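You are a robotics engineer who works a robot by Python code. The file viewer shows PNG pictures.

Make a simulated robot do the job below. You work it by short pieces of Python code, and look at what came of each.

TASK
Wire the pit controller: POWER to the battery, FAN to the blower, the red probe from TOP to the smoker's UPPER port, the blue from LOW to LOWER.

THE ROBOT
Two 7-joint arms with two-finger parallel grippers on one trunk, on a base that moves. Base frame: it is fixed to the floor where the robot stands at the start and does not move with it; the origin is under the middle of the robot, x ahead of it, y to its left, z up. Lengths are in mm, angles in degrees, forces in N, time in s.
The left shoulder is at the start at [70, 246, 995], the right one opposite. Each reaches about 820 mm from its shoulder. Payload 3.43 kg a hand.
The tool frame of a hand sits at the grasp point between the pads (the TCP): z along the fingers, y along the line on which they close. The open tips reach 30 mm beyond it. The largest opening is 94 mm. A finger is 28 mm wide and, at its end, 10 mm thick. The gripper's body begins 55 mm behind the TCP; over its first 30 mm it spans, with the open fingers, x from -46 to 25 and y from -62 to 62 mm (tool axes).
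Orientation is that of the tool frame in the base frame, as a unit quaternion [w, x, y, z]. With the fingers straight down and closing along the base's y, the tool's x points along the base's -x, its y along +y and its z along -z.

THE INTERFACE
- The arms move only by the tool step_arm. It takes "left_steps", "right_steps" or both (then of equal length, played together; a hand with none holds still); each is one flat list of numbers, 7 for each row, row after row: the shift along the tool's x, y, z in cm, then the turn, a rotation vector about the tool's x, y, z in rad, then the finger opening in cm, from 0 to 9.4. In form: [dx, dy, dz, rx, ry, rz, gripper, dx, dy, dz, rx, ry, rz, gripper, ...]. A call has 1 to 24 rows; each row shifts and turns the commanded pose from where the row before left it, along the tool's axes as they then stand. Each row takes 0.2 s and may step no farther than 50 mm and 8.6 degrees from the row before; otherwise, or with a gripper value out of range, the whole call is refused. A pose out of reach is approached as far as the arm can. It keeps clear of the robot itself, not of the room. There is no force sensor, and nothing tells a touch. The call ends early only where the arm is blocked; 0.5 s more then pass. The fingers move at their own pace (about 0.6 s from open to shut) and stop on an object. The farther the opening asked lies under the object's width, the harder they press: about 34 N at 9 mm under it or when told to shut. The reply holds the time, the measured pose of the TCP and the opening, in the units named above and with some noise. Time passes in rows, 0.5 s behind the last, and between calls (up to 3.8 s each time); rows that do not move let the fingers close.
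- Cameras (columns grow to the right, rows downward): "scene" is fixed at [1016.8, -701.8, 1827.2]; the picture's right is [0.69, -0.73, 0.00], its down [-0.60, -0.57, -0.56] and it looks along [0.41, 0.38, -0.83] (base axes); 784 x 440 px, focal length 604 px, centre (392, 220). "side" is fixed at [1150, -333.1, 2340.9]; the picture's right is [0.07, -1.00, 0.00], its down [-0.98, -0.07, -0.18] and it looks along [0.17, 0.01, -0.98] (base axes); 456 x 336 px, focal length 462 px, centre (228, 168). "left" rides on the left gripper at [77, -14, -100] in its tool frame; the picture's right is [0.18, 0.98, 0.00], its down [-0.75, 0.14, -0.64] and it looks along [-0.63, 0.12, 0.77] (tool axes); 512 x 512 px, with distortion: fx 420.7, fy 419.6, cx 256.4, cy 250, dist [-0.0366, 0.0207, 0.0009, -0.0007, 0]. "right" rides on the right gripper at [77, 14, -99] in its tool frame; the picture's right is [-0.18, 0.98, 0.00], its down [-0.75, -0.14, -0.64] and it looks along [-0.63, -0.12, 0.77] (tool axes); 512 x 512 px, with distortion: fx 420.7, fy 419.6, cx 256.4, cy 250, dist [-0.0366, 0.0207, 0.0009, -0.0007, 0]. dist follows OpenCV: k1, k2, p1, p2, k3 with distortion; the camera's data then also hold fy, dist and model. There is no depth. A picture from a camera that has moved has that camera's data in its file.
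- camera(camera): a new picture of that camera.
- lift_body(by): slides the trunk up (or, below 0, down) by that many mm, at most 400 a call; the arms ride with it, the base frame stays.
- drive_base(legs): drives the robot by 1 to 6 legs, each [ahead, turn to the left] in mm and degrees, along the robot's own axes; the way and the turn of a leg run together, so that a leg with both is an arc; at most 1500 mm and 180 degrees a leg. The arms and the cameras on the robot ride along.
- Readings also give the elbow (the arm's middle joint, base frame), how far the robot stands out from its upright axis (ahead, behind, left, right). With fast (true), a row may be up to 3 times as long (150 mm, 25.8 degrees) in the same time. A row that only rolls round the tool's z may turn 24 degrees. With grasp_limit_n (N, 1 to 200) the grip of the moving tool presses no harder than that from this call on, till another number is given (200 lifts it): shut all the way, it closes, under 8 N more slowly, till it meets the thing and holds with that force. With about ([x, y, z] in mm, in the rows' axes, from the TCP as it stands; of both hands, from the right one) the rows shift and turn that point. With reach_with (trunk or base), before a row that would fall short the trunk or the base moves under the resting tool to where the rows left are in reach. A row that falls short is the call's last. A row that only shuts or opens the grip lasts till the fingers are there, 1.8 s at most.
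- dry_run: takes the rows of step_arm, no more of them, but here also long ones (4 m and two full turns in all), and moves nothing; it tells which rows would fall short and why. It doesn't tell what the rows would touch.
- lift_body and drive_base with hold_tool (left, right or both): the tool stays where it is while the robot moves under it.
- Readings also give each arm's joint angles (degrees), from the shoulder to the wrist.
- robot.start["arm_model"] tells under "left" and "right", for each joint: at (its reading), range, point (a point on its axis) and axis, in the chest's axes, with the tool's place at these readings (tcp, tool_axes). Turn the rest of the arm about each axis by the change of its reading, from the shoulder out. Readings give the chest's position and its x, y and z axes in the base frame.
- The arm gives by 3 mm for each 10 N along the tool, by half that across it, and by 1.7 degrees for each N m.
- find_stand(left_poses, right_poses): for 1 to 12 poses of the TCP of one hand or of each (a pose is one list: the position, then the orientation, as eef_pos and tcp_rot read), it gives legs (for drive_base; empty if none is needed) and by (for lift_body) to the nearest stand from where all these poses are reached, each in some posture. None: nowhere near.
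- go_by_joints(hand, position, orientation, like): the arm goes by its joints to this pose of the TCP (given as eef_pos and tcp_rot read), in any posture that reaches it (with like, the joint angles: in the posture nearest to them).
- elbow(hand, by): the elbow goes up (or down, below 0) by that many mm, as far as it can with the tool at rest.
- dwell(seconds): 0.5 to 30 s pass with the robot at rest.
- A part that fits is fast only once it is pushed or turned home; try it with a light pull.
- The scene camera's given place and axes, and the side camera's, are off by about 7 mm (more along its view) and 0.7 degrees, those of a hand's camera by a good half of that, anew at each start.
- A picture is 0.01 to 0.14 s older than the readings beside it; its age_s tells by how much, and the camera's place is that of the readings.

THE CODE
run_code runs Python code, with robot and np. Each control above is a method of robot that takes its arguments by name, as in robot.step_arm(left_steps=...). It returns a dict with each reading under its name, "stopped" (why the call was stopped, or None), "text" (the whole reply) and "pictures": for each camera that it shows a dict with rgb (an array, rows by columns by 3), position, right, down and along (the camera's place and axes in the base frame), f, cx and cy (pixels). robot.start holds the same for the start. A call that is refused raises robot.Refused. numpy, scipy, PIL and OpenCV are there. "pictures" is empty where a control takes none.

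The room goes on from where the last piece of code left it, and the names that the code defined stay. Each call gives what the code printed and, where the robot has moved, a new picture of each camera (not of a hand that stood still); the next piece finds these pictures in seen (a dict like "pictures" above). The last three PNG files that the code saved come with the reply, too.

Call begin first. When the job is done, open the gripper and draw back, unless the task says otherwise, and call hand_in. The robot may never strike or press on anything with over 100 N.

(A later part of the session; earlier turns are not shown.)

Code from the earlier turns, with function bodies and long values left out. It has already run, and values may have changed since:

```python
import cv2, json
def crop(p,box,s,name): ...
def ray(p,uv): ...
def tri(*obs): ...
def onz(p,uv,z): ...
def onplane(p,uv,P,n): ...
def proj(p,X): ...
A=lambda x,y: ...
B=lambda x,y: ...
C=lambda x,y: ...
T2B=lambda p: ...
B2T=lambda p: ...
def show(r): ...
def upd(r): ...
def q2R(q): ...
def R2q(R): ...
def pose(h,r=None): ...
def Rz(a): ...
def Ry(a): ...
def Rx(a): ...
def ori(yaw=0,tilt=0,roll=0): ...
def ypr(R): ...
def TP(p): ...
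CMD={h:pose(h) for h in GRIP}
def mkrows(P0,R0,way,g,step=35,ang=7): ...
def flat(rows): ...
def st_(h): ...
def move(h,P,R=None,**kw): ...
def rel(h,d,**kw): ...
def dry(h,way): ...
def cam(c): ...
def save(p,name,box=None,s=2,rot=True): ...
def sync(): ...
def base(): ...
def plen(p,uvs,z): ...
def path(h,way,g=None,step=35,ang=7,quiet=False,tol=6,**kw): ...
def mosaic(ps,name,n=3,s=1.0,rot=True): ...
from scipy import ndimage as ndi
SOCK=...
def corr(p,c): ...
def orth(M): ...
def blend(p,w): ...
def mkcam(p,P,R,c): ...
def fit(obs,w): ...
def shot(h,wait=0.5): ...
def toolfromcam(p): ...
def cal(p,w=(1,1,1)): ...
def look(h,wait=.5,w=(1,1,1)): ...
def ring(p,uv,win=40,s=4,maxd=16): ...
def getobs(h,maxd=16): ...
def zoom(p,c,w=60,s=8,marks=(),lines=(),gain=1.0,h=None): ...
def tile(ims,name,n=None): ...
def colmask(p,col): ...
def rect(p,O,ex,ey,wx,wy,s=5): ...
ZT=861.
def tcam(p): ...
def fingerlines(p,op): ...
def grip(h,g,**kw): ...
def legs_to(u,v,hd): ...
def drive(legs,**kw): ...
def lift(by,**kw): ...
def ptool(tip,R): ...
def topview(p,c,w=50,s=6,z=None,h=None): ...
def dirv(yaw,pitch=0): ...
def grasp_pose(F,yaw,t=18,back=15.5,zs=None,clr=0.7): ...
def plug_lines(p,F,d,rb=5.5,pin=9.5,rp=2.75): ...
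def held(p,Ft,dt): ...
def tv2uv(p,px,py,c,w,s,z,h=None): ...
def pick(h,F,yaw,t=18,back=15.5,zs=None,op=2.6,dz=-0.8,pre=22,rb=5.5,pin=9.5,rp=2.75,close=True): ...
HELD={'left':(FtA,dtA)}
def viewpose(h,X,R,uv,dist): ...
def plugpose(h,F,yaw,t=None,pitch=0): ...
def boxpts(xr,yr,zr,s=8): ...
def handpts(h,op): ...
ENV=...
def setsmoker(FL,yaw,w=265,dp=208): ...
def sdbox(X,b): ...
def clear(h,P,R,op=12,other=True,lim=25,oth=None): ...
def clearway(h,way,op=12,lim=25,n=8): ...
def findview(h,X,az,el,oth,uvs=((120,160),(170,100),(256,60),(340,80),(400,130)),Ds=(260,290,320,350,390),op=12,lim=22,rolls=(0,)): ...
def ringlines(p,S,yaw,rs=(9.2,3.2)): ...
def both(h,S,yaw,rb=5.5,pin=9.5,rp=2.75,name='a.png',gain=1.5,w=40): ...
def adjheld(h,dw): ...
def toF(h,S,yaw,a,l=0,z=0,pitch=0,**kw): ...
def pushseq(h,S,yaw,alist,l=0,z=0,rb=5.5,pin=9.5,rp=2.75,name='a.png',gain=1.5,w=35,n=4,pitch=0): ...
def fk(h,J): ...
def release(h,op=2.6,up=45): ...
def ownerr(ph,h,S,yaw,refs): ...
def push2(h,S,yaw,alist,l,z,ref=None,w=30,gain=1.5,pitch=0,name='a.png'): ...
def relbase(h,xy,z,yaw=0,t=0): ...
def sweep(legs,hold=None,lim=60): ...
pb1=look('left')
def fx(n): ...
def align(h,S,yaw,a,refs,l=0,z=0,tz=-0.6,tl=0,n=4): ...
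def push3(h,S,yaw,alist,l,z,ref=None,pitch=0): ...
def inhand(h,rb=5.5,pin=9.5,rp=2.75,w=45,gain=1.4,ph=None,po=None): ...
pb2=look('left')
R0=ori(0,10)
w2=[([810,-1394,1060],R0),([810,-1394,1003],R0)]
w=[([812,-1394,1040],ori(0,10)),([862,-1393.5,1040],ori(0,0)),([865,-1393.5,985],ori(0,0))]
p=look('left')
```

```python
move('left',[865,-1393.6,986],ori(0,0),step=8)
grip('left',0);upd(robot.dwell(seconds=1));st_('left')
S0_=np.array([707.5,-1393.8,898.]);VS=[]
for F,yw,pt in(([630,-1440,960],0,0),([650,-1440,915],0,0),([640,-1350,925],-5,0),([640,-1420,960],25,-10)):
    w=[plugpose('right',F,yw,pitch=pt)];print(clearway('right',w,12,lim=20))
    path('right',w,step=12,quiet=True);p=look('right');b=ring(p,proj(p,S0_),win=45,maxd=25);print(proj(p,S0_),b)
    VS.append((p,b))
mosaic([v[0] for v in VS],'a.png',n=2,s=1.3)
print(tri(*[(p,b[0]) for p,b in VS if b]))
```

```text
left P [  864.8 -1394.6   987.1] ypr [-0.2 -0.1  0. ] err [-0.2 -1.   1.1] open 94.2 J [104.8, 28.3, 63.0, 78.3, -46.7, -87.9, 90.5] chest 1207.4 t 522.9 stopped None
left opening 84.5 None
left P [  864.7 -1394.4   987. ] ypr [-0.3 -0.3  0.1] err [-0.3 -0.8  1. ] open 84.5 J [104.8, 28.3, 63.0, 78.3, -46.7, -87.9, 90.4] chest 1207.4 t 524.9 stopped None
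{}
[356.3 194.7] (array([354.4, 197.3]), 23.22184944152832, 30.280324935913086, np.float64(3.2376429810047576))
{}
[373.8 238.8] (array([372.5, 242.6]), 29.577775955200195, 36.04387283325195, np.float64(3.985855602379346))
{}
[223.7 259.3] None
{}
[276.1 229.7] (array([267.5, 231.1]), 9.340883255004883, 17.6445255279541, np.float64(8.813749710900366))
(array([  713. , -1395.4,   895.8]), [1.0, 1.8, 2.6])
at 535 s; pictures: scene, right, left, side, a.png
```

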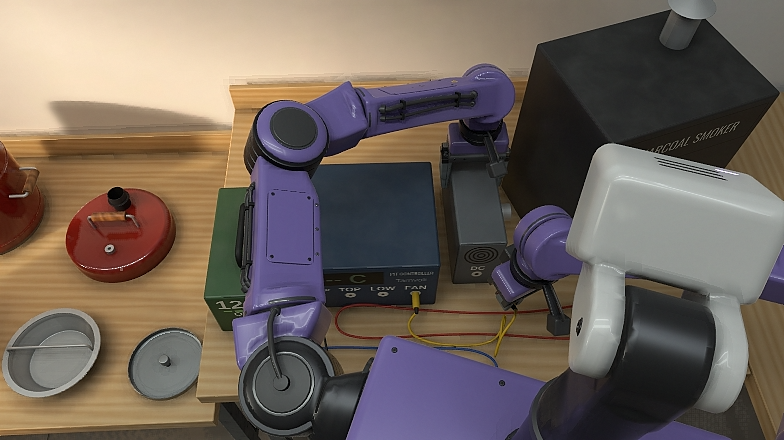

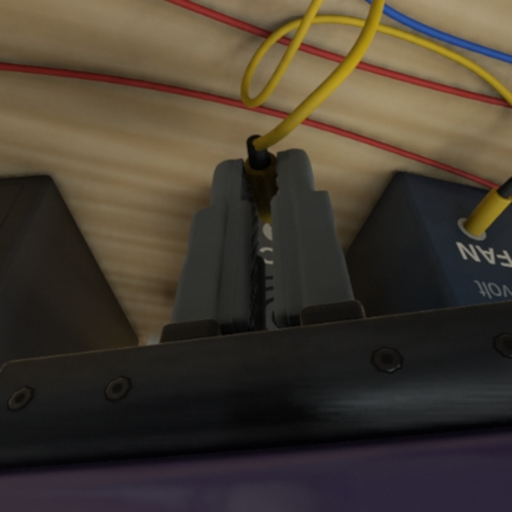

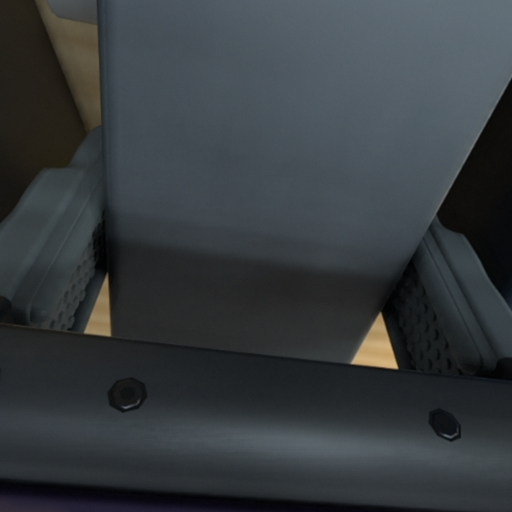

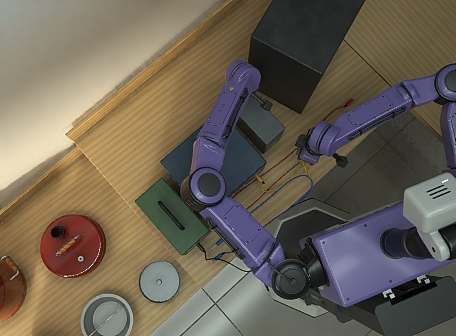

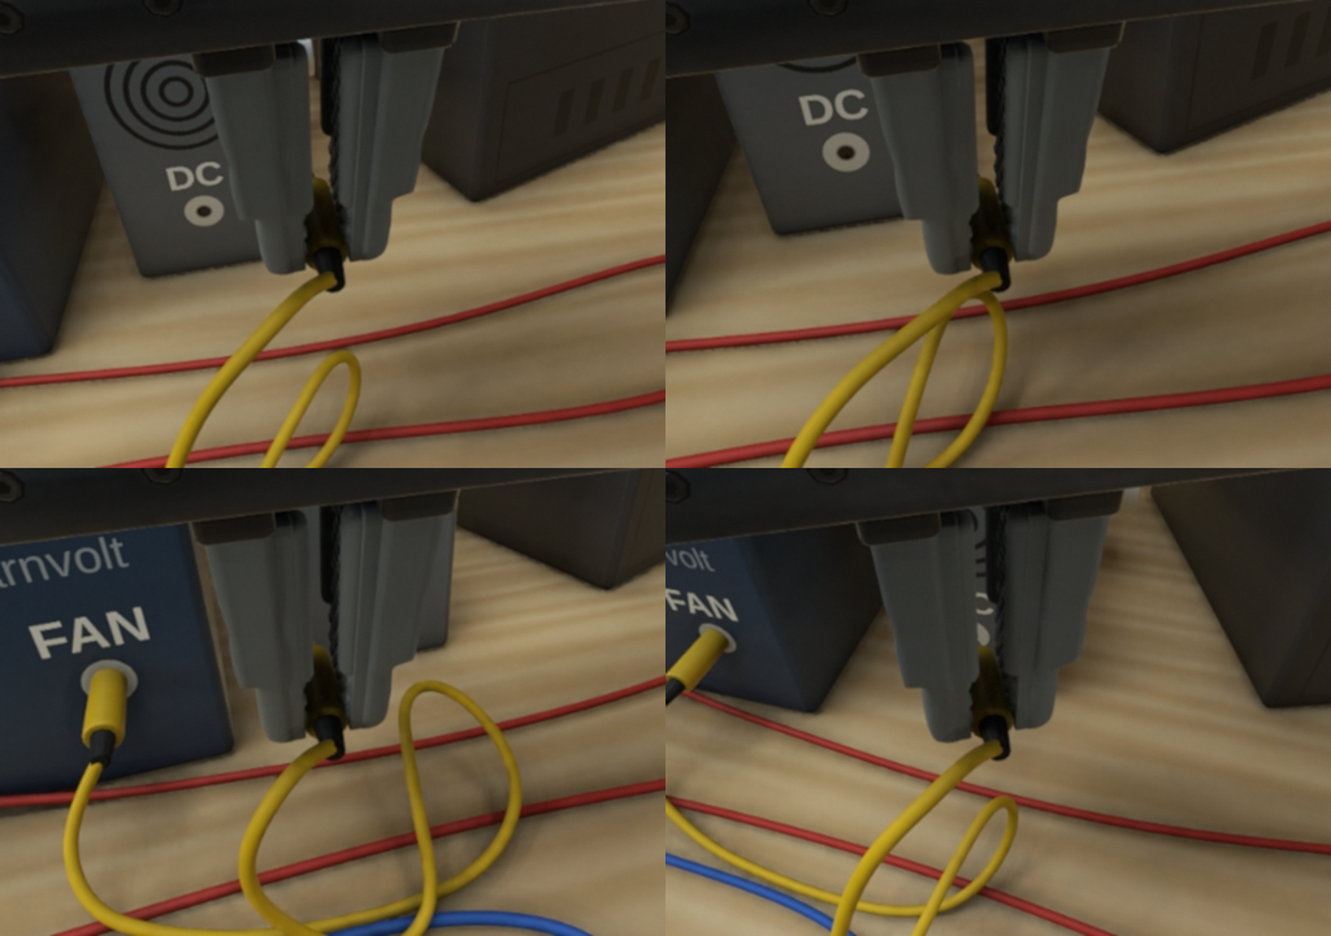

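```python
VS=VS[:2]
for F,yw,pt in(([645,-1400,1010],0,5),([630,-1420,930],-25,0),([690,-1434,900],0,0)):
    w=[plugpose('right',F,yw,pitch=pt)];print(clearway('right',w,12,lim=20))
    path('right',w,step=12,quiet=True);p=look('right');b=ring(p,proj(p,S0_),win=45,maxd=12);print(proj(p,S0_),b)
    if b and b[2]>22: VS.append((p,b))
print(tri(*[(p,b[0]) for p,b in VS]))
for p,b in VS:
    X=onplane(p,b[0],S0_,dirv(0));print(X,b[2]*np.dot(X-p['position'],p['along'])/420)
tile([rect(p,S0_,(0,-1,0),(0,0,-1),(-50,50),(-60,50),4) for p,b in VS],'a.png')
```

```text
{}
[278.6 116.6] None
{}
[389.3 214.2] (array([389.1, 217.3]), 27.636898040771484, 35.02208709716797, np.float64(3.0869025458549957))
{'body-blower': 14.6, 'finger-blower': 18.8}
[372.3 218.4] (array([371.2, 223. ]), 35.41872024536133, 44.24754333496094, np.float64(4.691407355529056))
(array([  708.7, -1394.7,   899.2]), [0.5, 0.2, 0.2, 0.3])
[  707.5 -1395.3   899.8] 18.655162105206102
[  707.5 -1394.9   900.2] 18.68011685314792
[  707.5 -1394.3   899.8] 18.807802156504813
[  707.5 -1394.7   900.2] 18.52001798716261
at 541 s; pictures: scene, right, side, a.png
```

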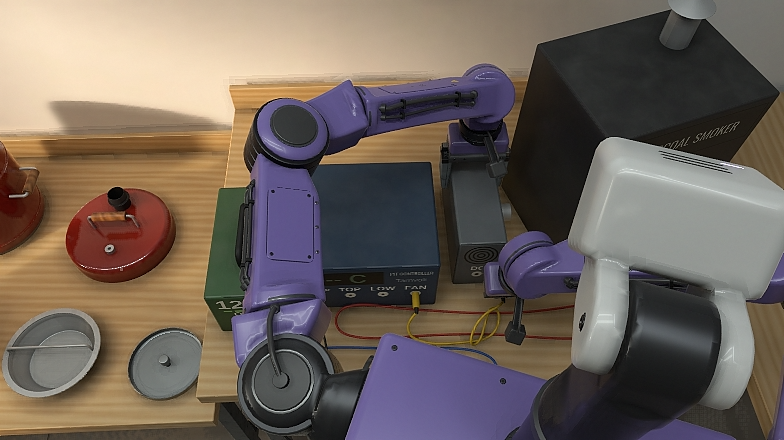

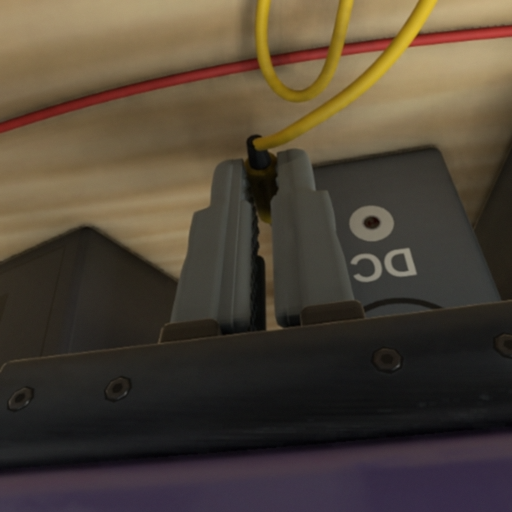

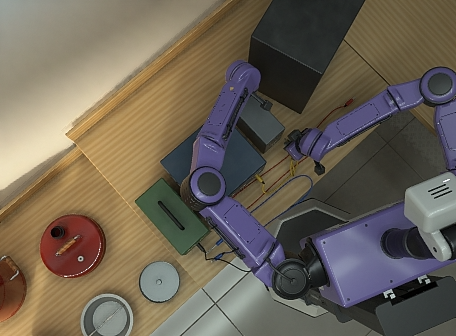

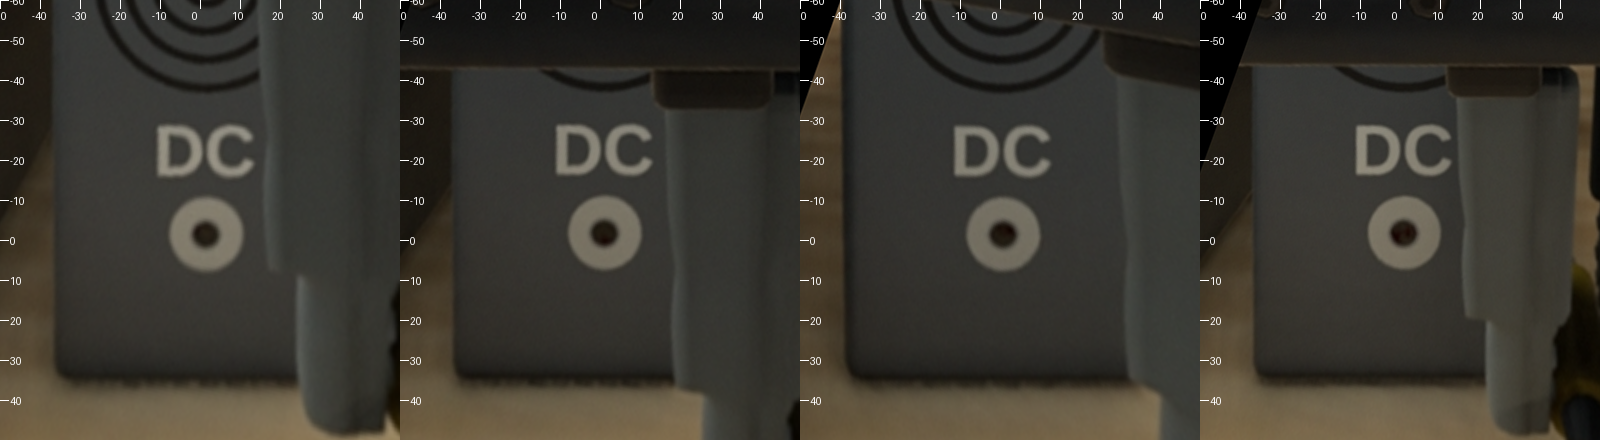

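```python
SOCK['DC']=S=np.array([707.6,-1394.7,900.0]);yD=-0.2
ref=VS[-1][0]
def edges(p,S,yaw):
    im=np.array(rect(p,S,dirv(yaw-90),(0,0,-1),(-50,50),(-50,50),5)).astype(float)
    chroma=im[...,0]-im[...,2]     # wood is warm, the case is grey
    out=[]
    a=im[350:390,30:120].sum(2).mean(0);g=np.diff(ndi.gaussian_filter1d(chroma[350:390,30:120].mean(0),2));out.append(-50+(30+np.argmin(g)+1)/5)
    g=np.diff(ndi.gaussian_filter1d(chroma[350:390,390:480].mean(0),2));out.append(-50+(390+np.argmax(g)+1)/5)
    g=np.diff(ndi.gaussian_filter1d(chroma[400:470,90:130].mean(1),2));out.append(-50+(400+np.argmax(g)+1)/5)
    return np.array(out)
def face(ph,h,S,yaw):
    F,d=held(ph,*HELD[h]);print('F-S',Rz(yaw).T@(F-S),'edges L,R,B',edges(ph,S,yaw),'ref',edges(ref,S,yaw))
    tile([rect(ref,S,dirv(yaw-90),(0,0,-1),(-50,50),(-50,50),6),rect(ph,S,dirv(yaw-90),(0,0,-1),(-50,50),(-50,50),6),zoom(ph,(268,235),40,7.5,lines=ringlines(ph,S,yaw,(9.2,3.2))+plug_lines(ph,F,d)[:1],gain=1.5)],'a.png')
l,z=-1.0,0.3
toF('right',S,yD,-17,l,z,step=8,quiet=True)
toF('right',S,yD,-12,l,z)
ph=look('right');face(ph,'right',S,yD)
```

```text
right P [  668.8 -1395.    930.2] ypr [-0.1 18.2  0.5] err [-1.9  0.5  1.1] open 10.1 J [95.4, 6.6, 70.0, 106.1, -86.8, -79.1, 107.9] chest 1207.2 t 543.9 stopped None
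F-S [-13.5  -0.    0.9] edges L,R,B [-38.4  38.   36. ] ref [-37.6  40.8  39. ]
at 544 s; pictures: scene, right, side, a.png
```

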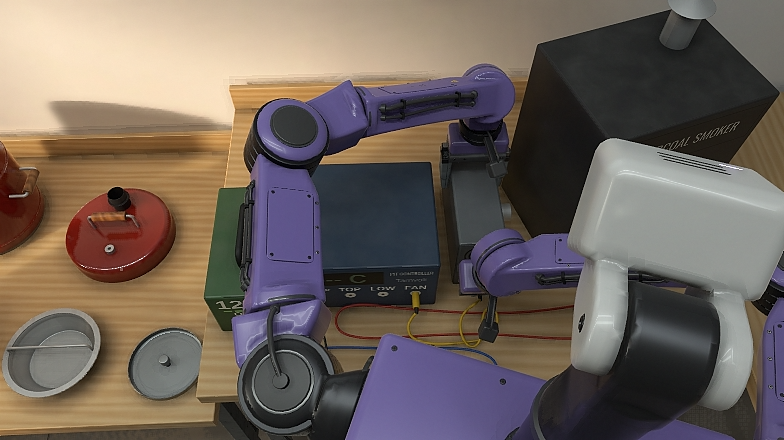

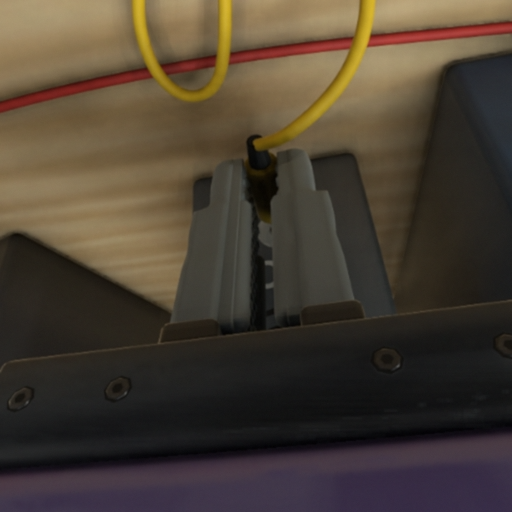

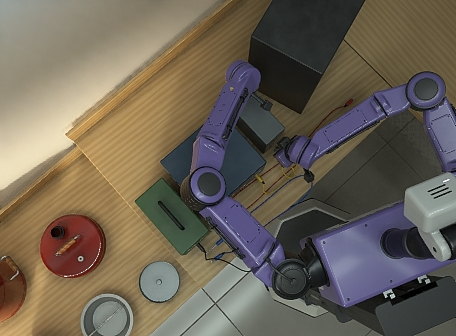

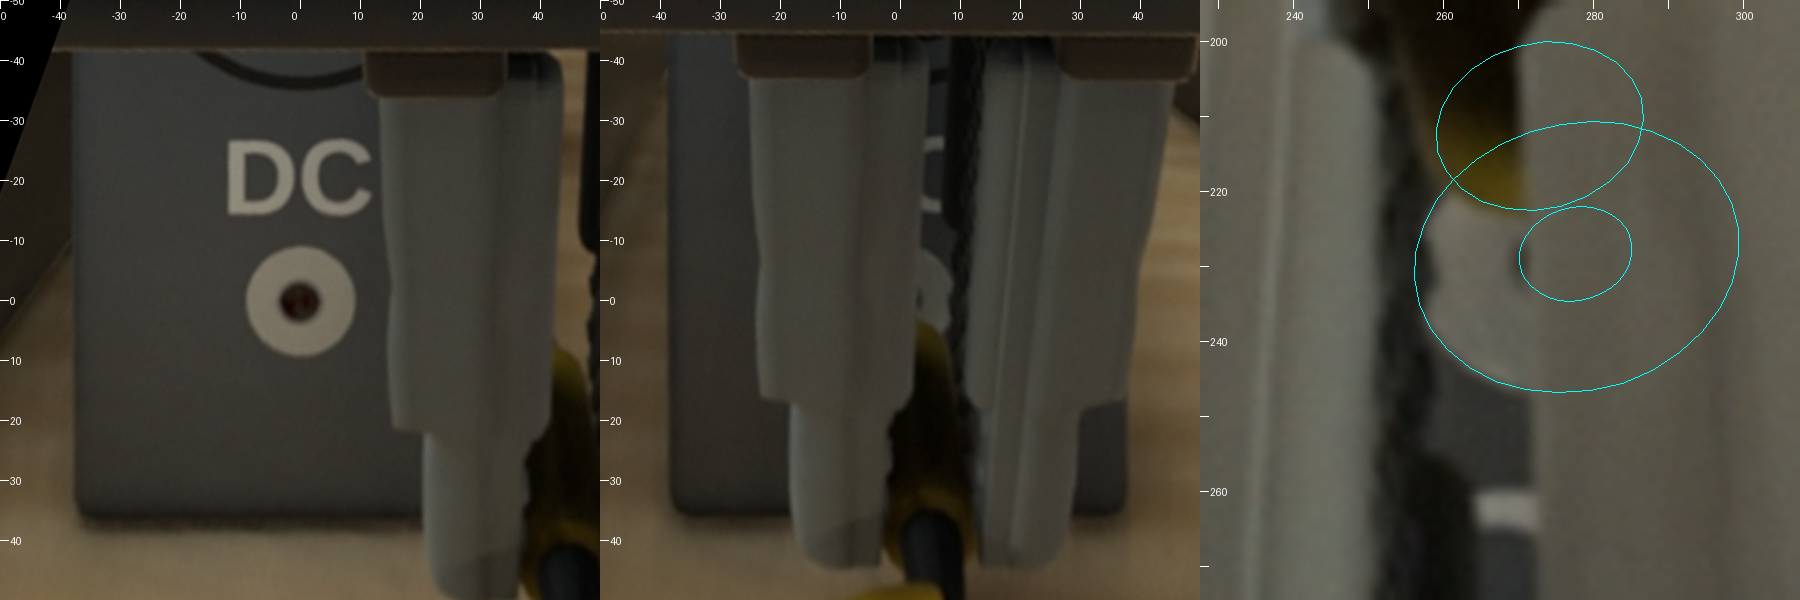

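```python
z=-0.5
def bottomrow(p):
    a=p['rgb'][100:200,325:340].astype(float);c=ndi.gaussian_filter1d((a[...,0]-a[...,2]).mean(1),1);g=-np.diff(c);i=np.argmax(g)
    w=g[i-2:i+3].clip(0);return 100+0.5+(np.arange(i-2,i+3)*w).sum()/w.sum()
def pushD(alist):
    for a in alist:
        toF('right',S,yD,a,l,z,step=1.5,quiet=True)
        ph=look('right');lag=1.5*(ph['Pb']-CMD['right'][0])
        print('cmd',a,'lag',lag,'depth',round(a+lag[0],1),'row',round(bottomrow(ph),1),'left',pose('left')[0],ypr(ph['Rb']))
    return ph
ph=pushD([-12,-9,-6,-3,0,2.5])
```

```text
cmd -12 lag [-2.5  1.9  0.3] depth -14.5 row 107.5 left [  864.7 -1394.4   987. ] [-0.1 18.1  0.3]
cmd -9 lag [-3.7  2.2  1.5] depth -12.7 row 106.4 left [  864.7 -1394.4   987. ] [-0.1 18.1  0.3]
cmd -6 lag [-2.9  1.6  0.2] depth -8.9 row 105.5 left [  864.7 -1394.4   987. ] [-0.1 18.   0.3]
cmd -3 lag [-4.6  2.3  0.6] depth -7.6 row 104.5 left [  864.7 -1394.4   987. ] [-0.1 17.8  0.2]
cmd 0 lag [-5.7  2.   1. ] depth -5.7 row 107.5 left [  864.7 -1394.4   987. ] [-0.1 17.8  0.3]
cmd 2.5 lag [-7.2  1.9  0.9] depth -4.7 row 106.5 left [  864.7 -1394.4   987. ] [-0.1 17.6  0.3]
at 551 s; pictures: scene, right, side
```

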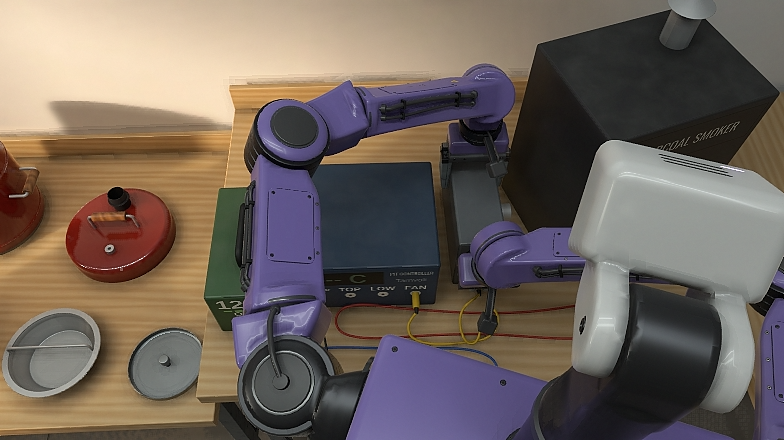

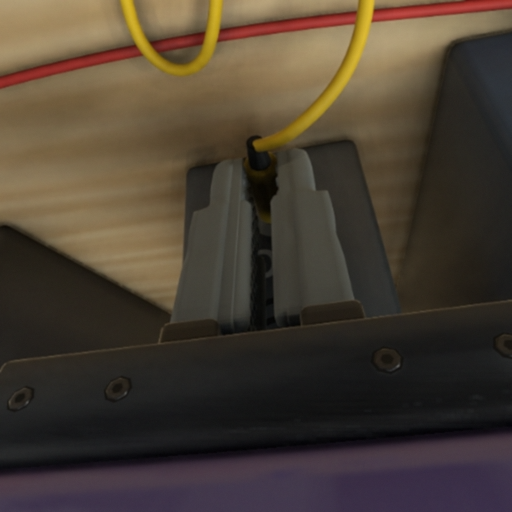

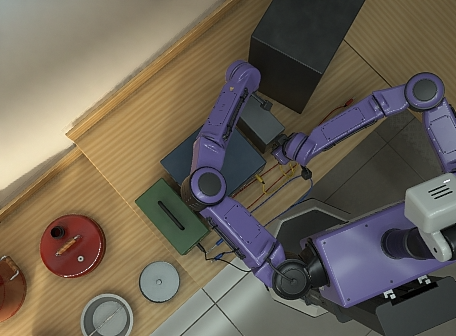

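```python
def bottomrow(p):
    a=p['rgb'][125:165,328:342].astype(float);c=ndi.gaussian_filter1d((a[...,0]-a[...,2]).mean(1),1);g=-np.diff(c);i=np.argmax(g)
    w=g[i-2:i+3].clip(0);return 125+0.5+(np.arange(i-2,i+3)*w).sum()/w.sum()
print(bottomrow(ph))
ph=pushD([4.5,6,7.5,9])
```

```text
140.59244495308693
cmd 4.5 lag [-6.2  1.9  0.8] depth -1.7 row 136.3 left [  864.8 -1394.3   987. ] [-0.1 17.7  0.3]
cmd 6 lag [-7.7  1.9  0.6] depth -1.7 row 134.5 left [  864.8 -1394.3   987. ] [-0.2 17.9  0.3]
cmd 7.5 lag [-8.3  1.6  0.3] depth -0.8 row 132.7 left [  864.8 -1394.3   987. ] [-0.1 18.   0.3]
cmd 9 lag [-9.7  2.2  0.5] depth -0.7 row 132.4 left [  864.8 -1394.3   987. ] [-0.1 18.   0.3]
at 555 s; pictures: scene, right, side
```

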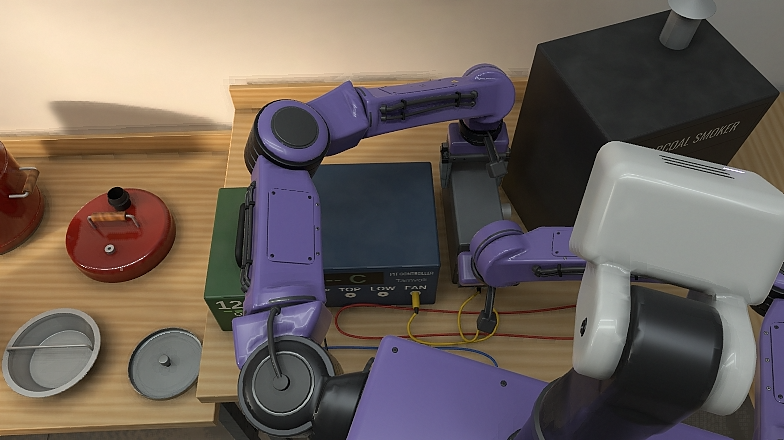

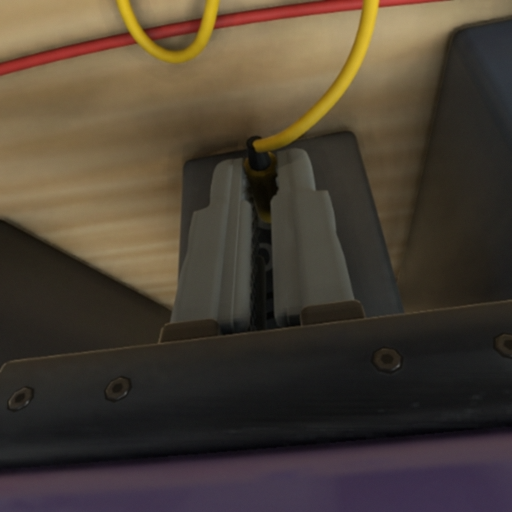

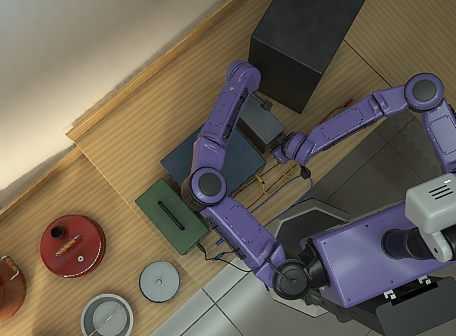

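```python
ph=pushD([2.5,0.5,2.3])
release('right',up=45)
pA=look('right')
opts=findview('right',S,70,-25,CMD['left'],uvs=((256,190),(256,120),(150,120),(256,70)),op=60,Ds=(180,200,230,260,290,320),lim=15)
for o in opts: print(o)
tile([zoom(pA,(268,140),45,8,gain=1.5,lines=plug_lines(pA,S,dirv(yD))[:2])],'a.png')
```

```text
cmd 2.5 lag [-3.2  2.1  0.5] depth -0.7 row 132.4 left [  864.9 -1394.4   987. ] [-0.1 18.1  0.2]
cmd 0.5 lag [-0.8  2.5  0. ] depth -0.3 row 132.3 left [  864.8 -1394.3   987. ] [-0.  18.2  0.3]
cmd 2.3 lag [-2.6  2.5  0. ] depth -0.3 row 132.4 left [  864.8 -1394.3   987. ] [-0.  18.2  0.3]
right opening 25.9 None
(230, (150, 120), array([  649.2, -1463.3,   978.9]), (np.float64(89.9), np.float64(44.0), 0))
(320, (256, 190), array([  648.6, -1551.4,   994.3]), (np.float64(76.9), np.float64(33.6), 0))
(320, (256, 120), array([  653.3, -1547.9,  1014.1]), (np.float64(75.1), np.float64(42.7), 0))
(320, (256, 70), array([  656.3, -1547.4,  1027.6]), (np.float64(73.9), np.float64(48.8), 0))
at 562 s; pictures: scene, right, side, a.png
```

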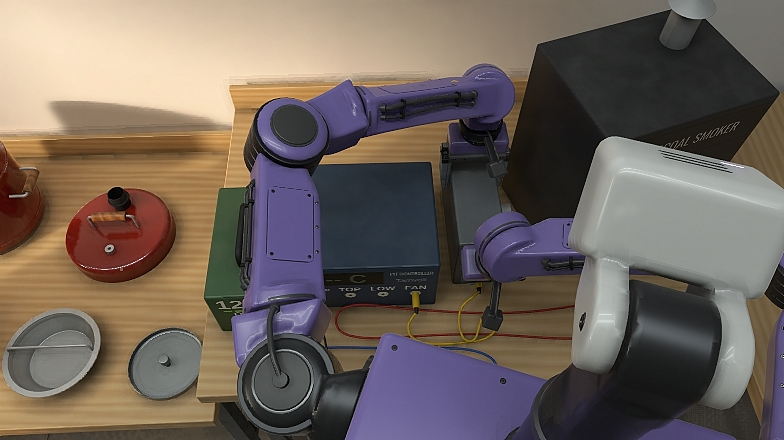

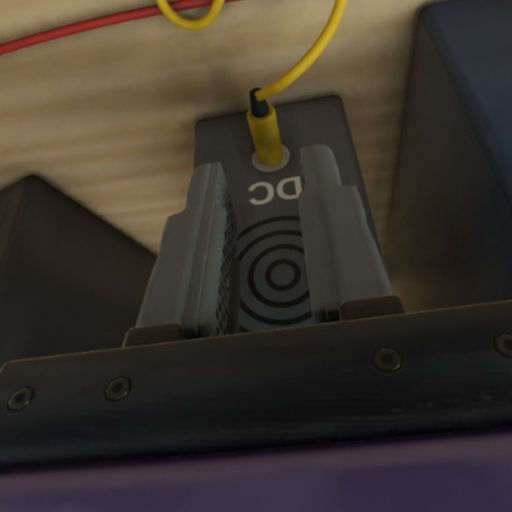

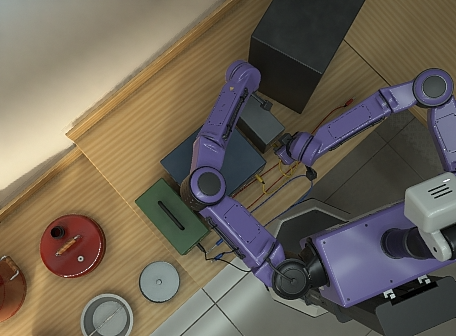

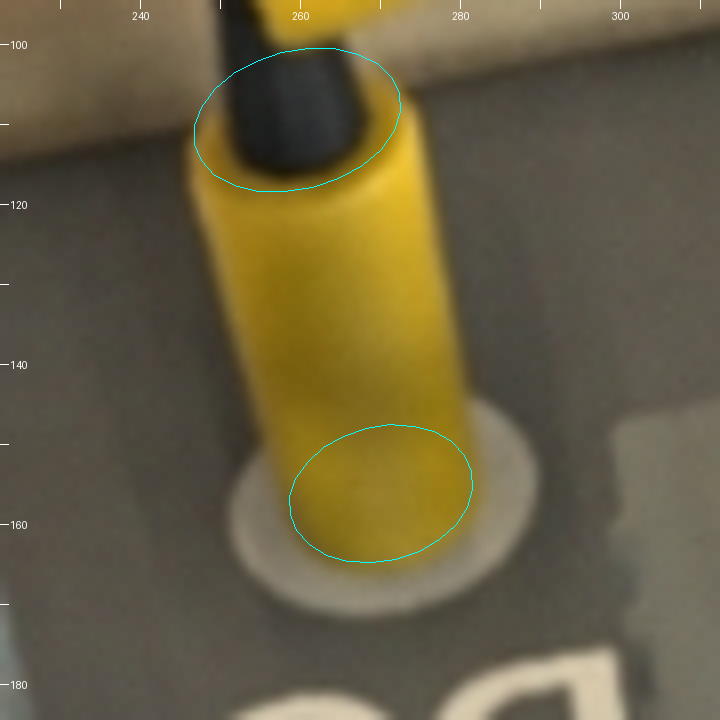

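```python
o=opts[0];w=[([630,-1440,1010],ori(40,25)),(o[2],ori(*o[3]))]
print(clearway('right',w,60,lim=25));dry('right',w);path('right',w,g=6,step=15,ang=6)
pB=look('right')
tile([zoom(pB,proj(pB,S-[10,0,0]),35,10,gain=1.8),zoom(pB,proj(pB,S-[10,0,0]),35,10,gain=1.8,lines=plug_lines(pB,S,dirv(yD))[:1]+ringlines(pB,S,yD,(9.2,)))],'a.png')
```

```text
{'finger-blower': 14.8, 'body-smoker': 15.9, 'wrist-smoker': 24.3}
every row is in reach
right P [  645.5 -1462.2   978.2] ypr [90.2 44.6 -0.1] err [-3.7  1.1 -0.7] open 60.3 J [73.9, 40.4, 92.1, 109.1, -52.2, -64.6, -36.4] chest 1208.5 t 565.2 stopped None
at 566 s; pictures: scene, right, side, a.png
```

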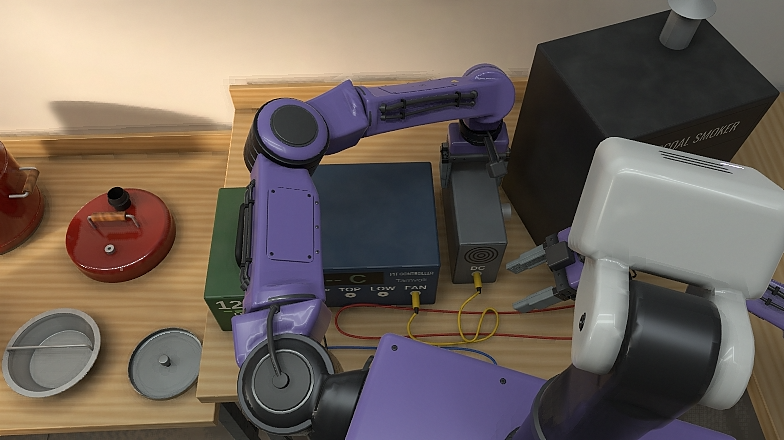

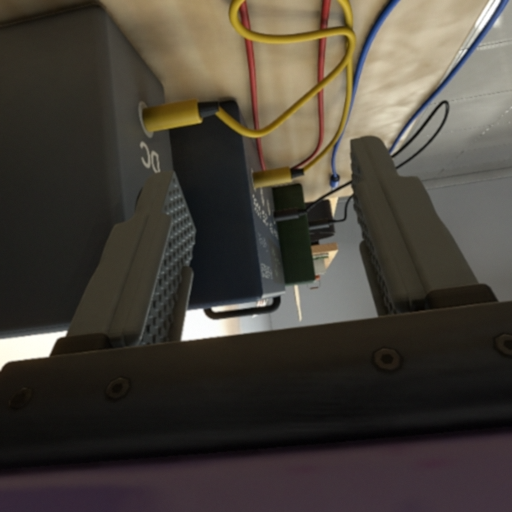

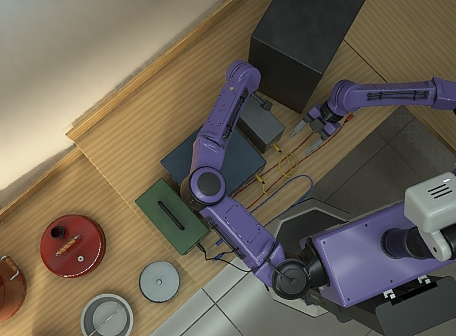

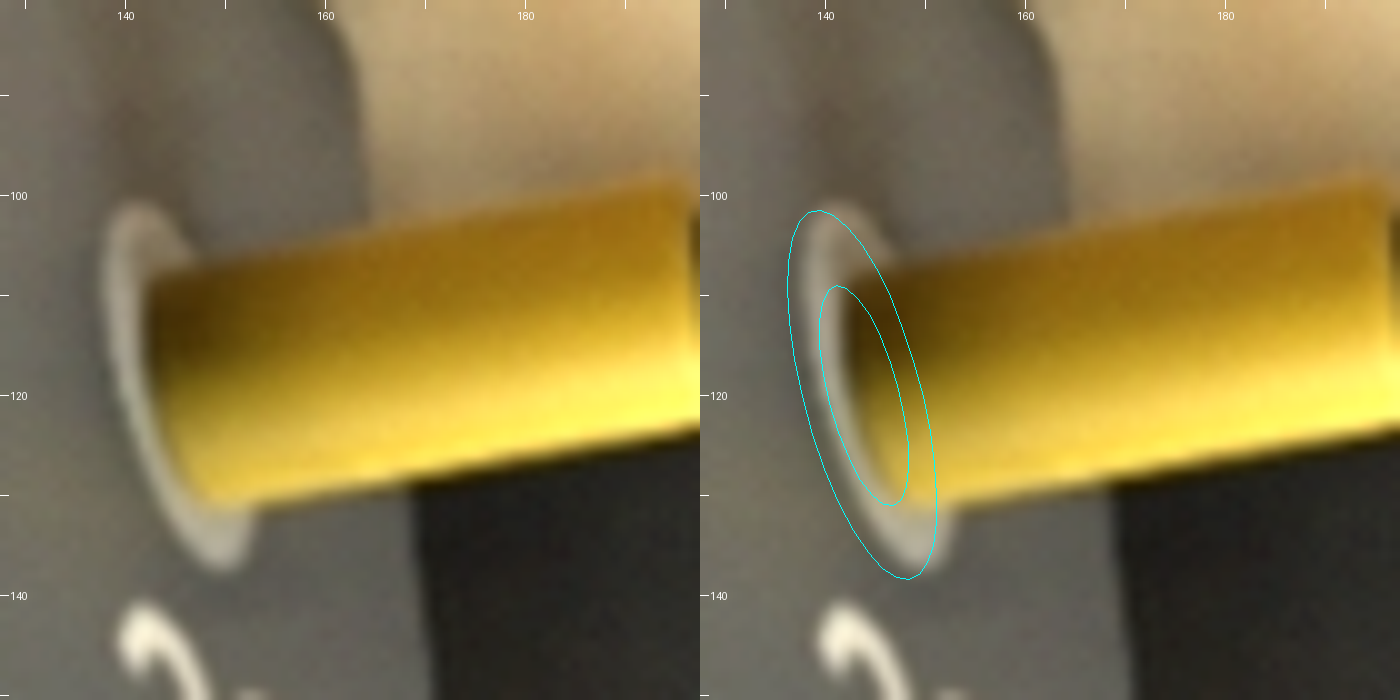

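```python
t=26;dt=np.array([-np.cos(np.radians(t)),0,np.sin(np.radians(t))]);up=np.array([-np.sin(np.radians(t)),0,-np.cos(np.radians(t))])
HELD['right']=(np.array([0,0,30.])+16.5*dt+2.0*up,dt)
Pg,Rg=plugpose('right',S+[2.0,-1.0,-0.3],yD)
w=[([625,-1440,1010],ori(40,25)),(Pg-Rg[:,2]*45,Rg)]
print(clearway('right',w+[(Pg,Rg)],26,lim=25));path('right',w,g=2.6,step=15,ang=6,quiet=True)
move('right',Pg,Rg,step=6)
ph=look('right');F,d=held(ph,*HELD['right']);print(F-S)
tile([zoom(ph,(268,190),60,6,gain=1.5,lines=plug_lines(ph,F,d)[:2])],'a.png')
```

```text
{'finger-blower': 0.8, 'body-ctl': 13.6, 'body-blower': 9.2}
right P [  677.6 -1394.6   924.7] ypr [ 0.2 26.   0.4] err [-2.4  1.   0. ] open 26.0 J [93.5, 7.0, 68.7, 108.3, -99.0, -78.9, 113.8] chest 1210.7 t 571.3 stopped None
[ 0.3  0.2 -0.2]
at 572 s; pictures: scene, right, side, a.png
```

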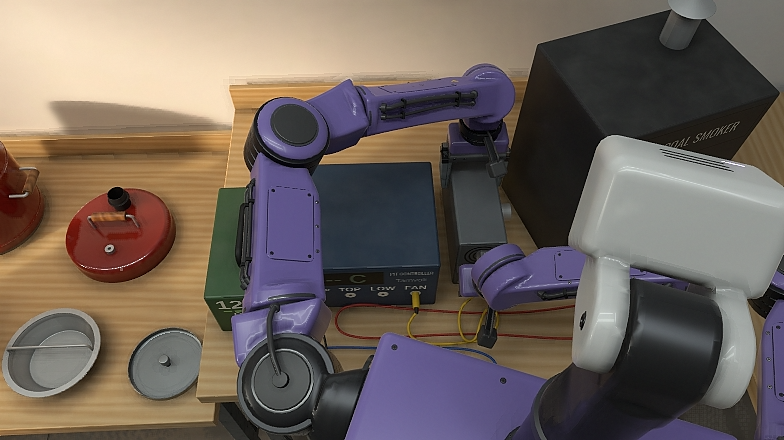

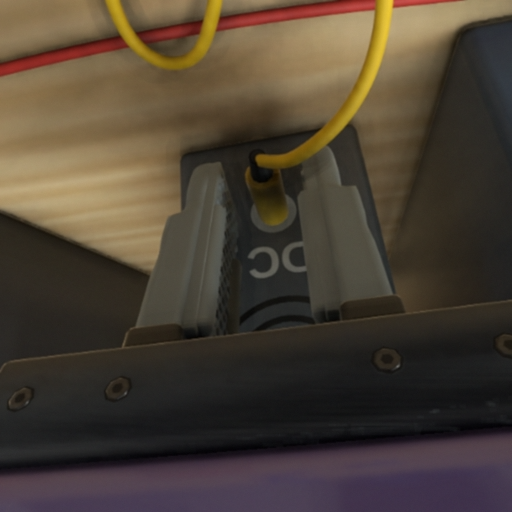

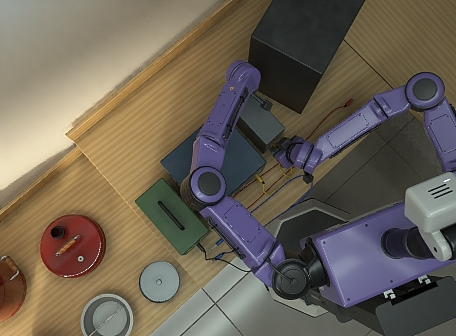

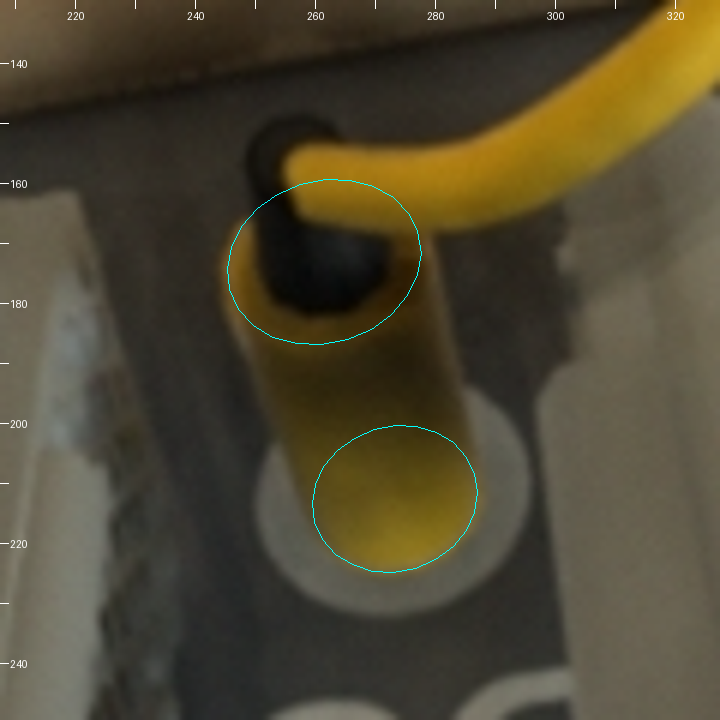

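```python
grip('right',0)
def tmpl(p0,p1,box=(320,105,370,160)):
    x0,y0,x1,y1=box;a=cv2.cvtColor(p0['rgb'],cv2.COLOR_RGB2GRAY).astype(np.float32);b=cv2.cvtColor(p1['rgb'],cv2.COLOR_RGB2GRAY).astype(np.float32)
    m=cv2.matchTemplate(b[y0-8:y1+8,x0-8:x1+8],a[y0:y1,x0:x1],cv2.TM_CCOEFF_NORMED);m=cv2.resize(m,None,fx=10,fy=10,interpolation=cv2.INTER_CUBIC)
    y,x=np.unravel_index(m.argmax(),m.shape);return np.array([(x+.5)/10-8.5,(y+.5)/10-8.5])
p0=look('right')
for a in(5,8,9,2):
    move('right',*plugpose('right',S+[a,-1.0,-0.3],yD),step=1.5,tol=12,quiet=True);p=look('right')
    print(a,'lag',1.5*(p['Pb']-CMD['right'][0]),ypr(p['Rb']),'face shift px',tmpl(p0,p),pose('left')[0])
release('right',up=50)
w=[([590,-1470,1060],ori(10,18)),([560,-1540,1100],ori(10,18))]
print(clearway('right',w,26,lim=25));dry('right',w);path('right',w,step=20)
```

```text
right opening 10.2 None
5 lag [-5.1  2.2  0.4] [ 0.  25.8  0. ] face shift px [-0.5 -0.5] [  864.9 -1394.4   987. ]
8 lag [-8.2  1.7  0.8] [ 0.1 25.5  0. ] face shift px [-0.5 -1.2] [  864.9 -1394.4   987. ]
9 lag [-9.7  1.6  0.8] [ 0.  25.4 -0. ] face shift px [-0.8 -1.5] [  864.9 -1394.4   987. ]
2 lag [-2.3  2.1  0.1] [ 0.  26.1 -0. ] face shift px [-0.4  0.3] [  864.9 -1394.4   987. ]
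right opening 25.8 None
{}
every row is in reach
right P [  558.4 -1540.4  1099.4] ypr [10.2 18.3  0.3] err [-1.6 -0.4 -0.6] open 25.8 J [114.6, 51.5, 83.8, 141.2, -58.5, -91.6, 87.3] chest 1207.2 t 583.2 stopped None
at 583 s; pictures: scene, right, side
```

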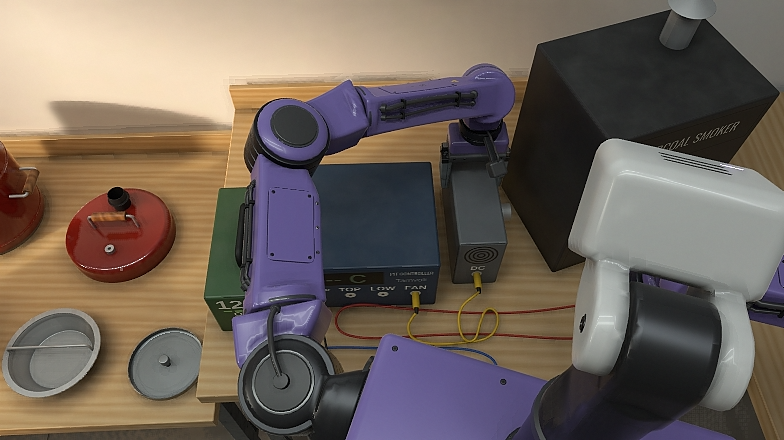

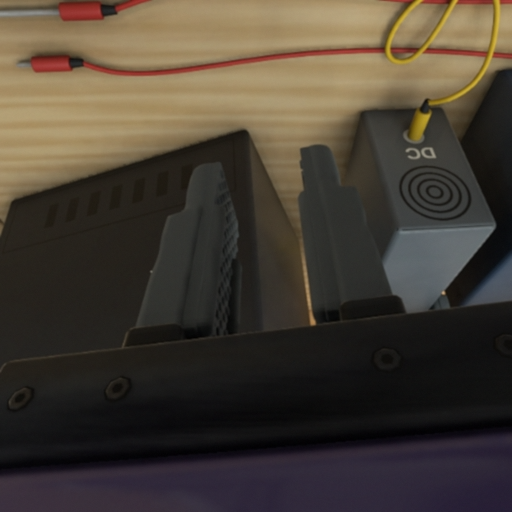

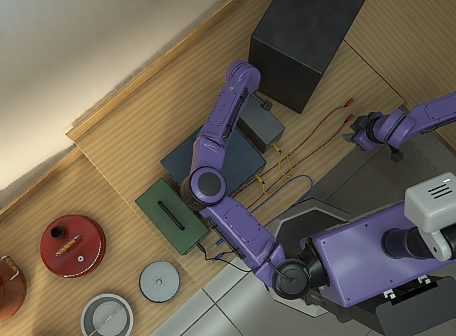

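```python
print('backsplash',[onz(pb1,x,ZT) for x in[(130,218),(200,223),(345,235)]],[onz(pb2,x,ZT) for x in[(130,176),(170,180),(320,202)]])
grip('left',9.4)
R22=ori(-0.2,22)
w=[([865,-1393.6,1040],ori(0,0)),([803,-1393.6,1040],R22),([810.5,-1393.6,988],R22)]
print(clearway('left',w,94,lim=25));dry('left',w+[([810,-1394,1043],R22),([995,-1380,1043],R22),([1035,-1345,1043],R22),([1035,-1220,1000],ori(6,22))])
path('left',w,step=9,ang=4)
p0=look('left');print(p0['Pb'])
```

```text
backsplash [array([ 1158.5, -1351.4,   861. ]), array([ 1156.8, -1268.5,   861. ]), array([ 1155.7, -1093.1,   861. ])] [array([ 1155. , -1308.6,   861. ]), array([ 1153.4, -1266.4,   861. ]), array([ 1157.2, -1101.5,   861. ])]
left opening 93.8 None
{'finger-ctl': 6.4, 'finger-blower': 7.7, 'body-smoker': 24.4, 'finger-nozzle': 4.9}
every row is in reach
left P [  810.8 -1393.7   990.3] ypr [-0.4 21.6 -0. ] err [ 0.3 -0.1  2.3] open 93.8 J [114.3, 31.9, 55.7, 107.1, -77.1, -77.1, 117.6] chest 1209.7 t 588.0 stopped None
[  810.6 -1394.    989.3]
at 588 s; pictures: scene, left, side
```

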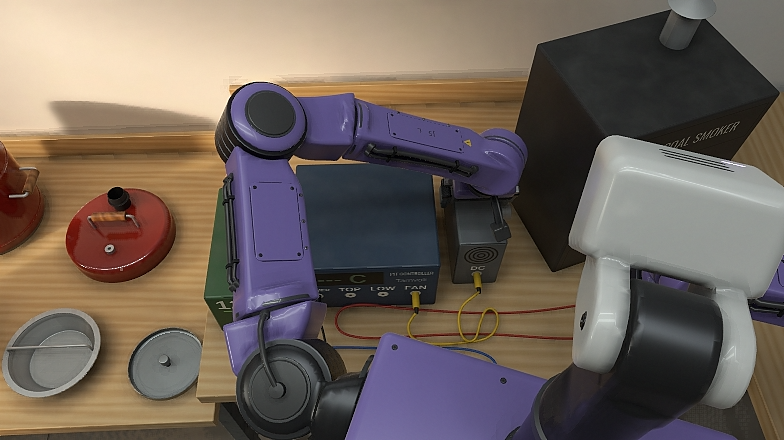

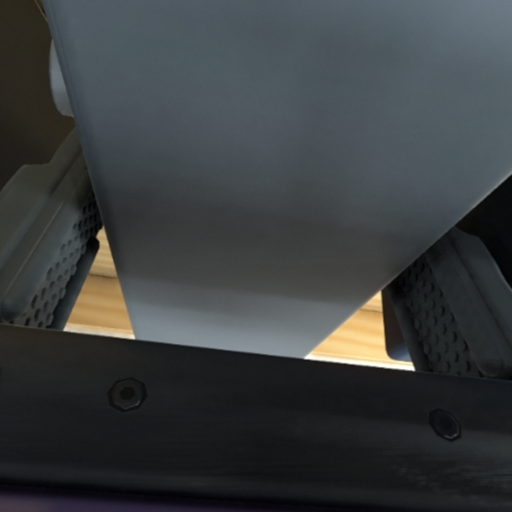

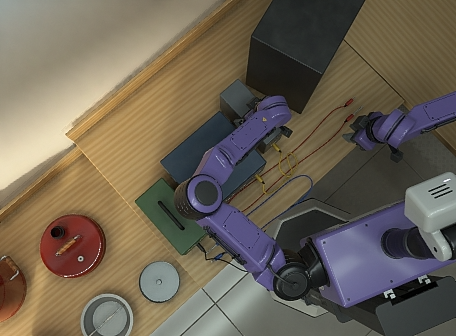

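```python
grip('left',0);p1=look('left');print(p1['Pb'],ypr(p1['Rb']))
del ENV['blower'],ENV['nozzle']
move('left',[810,-1393.6,1005],R22,step=2,tol=20)
upd(robot.dwell(seconds=2));st_('left');p2=look('left')
move('left',[810,-1393.6,1043],R22,step=4,tol=15)
p3=look('left')
path('left',[([830,-1380,1043],R22),([910,-1380,1043],R22)],step=5,tol=15)
p4=look('left')
mosaic([p1,p2,p3,p4],'b.png',n=2,rot=False)
s3=fx('scene');tile([zoom(s3,(460,260),100,4,gain=1.3)],'a.png')
```

```text
left opening 84.4 None
[  810.6 -1394.2   989.4] [-0.3 21.7 -0. ]
left P [  810.6 -1393.4  1008.1] ypr [-0.4 21.5  0. ] err [0.6 0.2 3.1] open 84.4 J [115.5, 33.1, 57.6, 108.1, -74.5, -80.0, 117.5] chest 1211.1 t 593.0 stopped None
left P [  810.7 -1393.2  1007.7] ypr [-0.4 21.4  0. ] err [0.7 0.4 2.7] open 84.4 J [115.5, 33.1, 57.6, 108.1, -74.5, -80.0, 117.5] chest 1211.1 t 595.0 stopped None
left P [  810.6 -1393.4  1044.9] ypr [-0.3 21.6  0. ] err [0.6 0.2 1.9] open 84.4 J [120.2, 33.4, 58.4, 108.1, -68.7, -82.7, 115.9] chest 1211.1 t 597.9 stopped None
left P [  910.7 -1380.9  1044.3] ypr [-0.4 21.5  0.1] err [ 0.7 -0.9  1.3] open 84.4 J [114.0, 32.3, 59.6, 88.4, -67.6, -80.1, 97.7] chest 1208.8 t 603.5 stopped None
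at 604 s; pictures: scene, left, side, b.png, a.png
```

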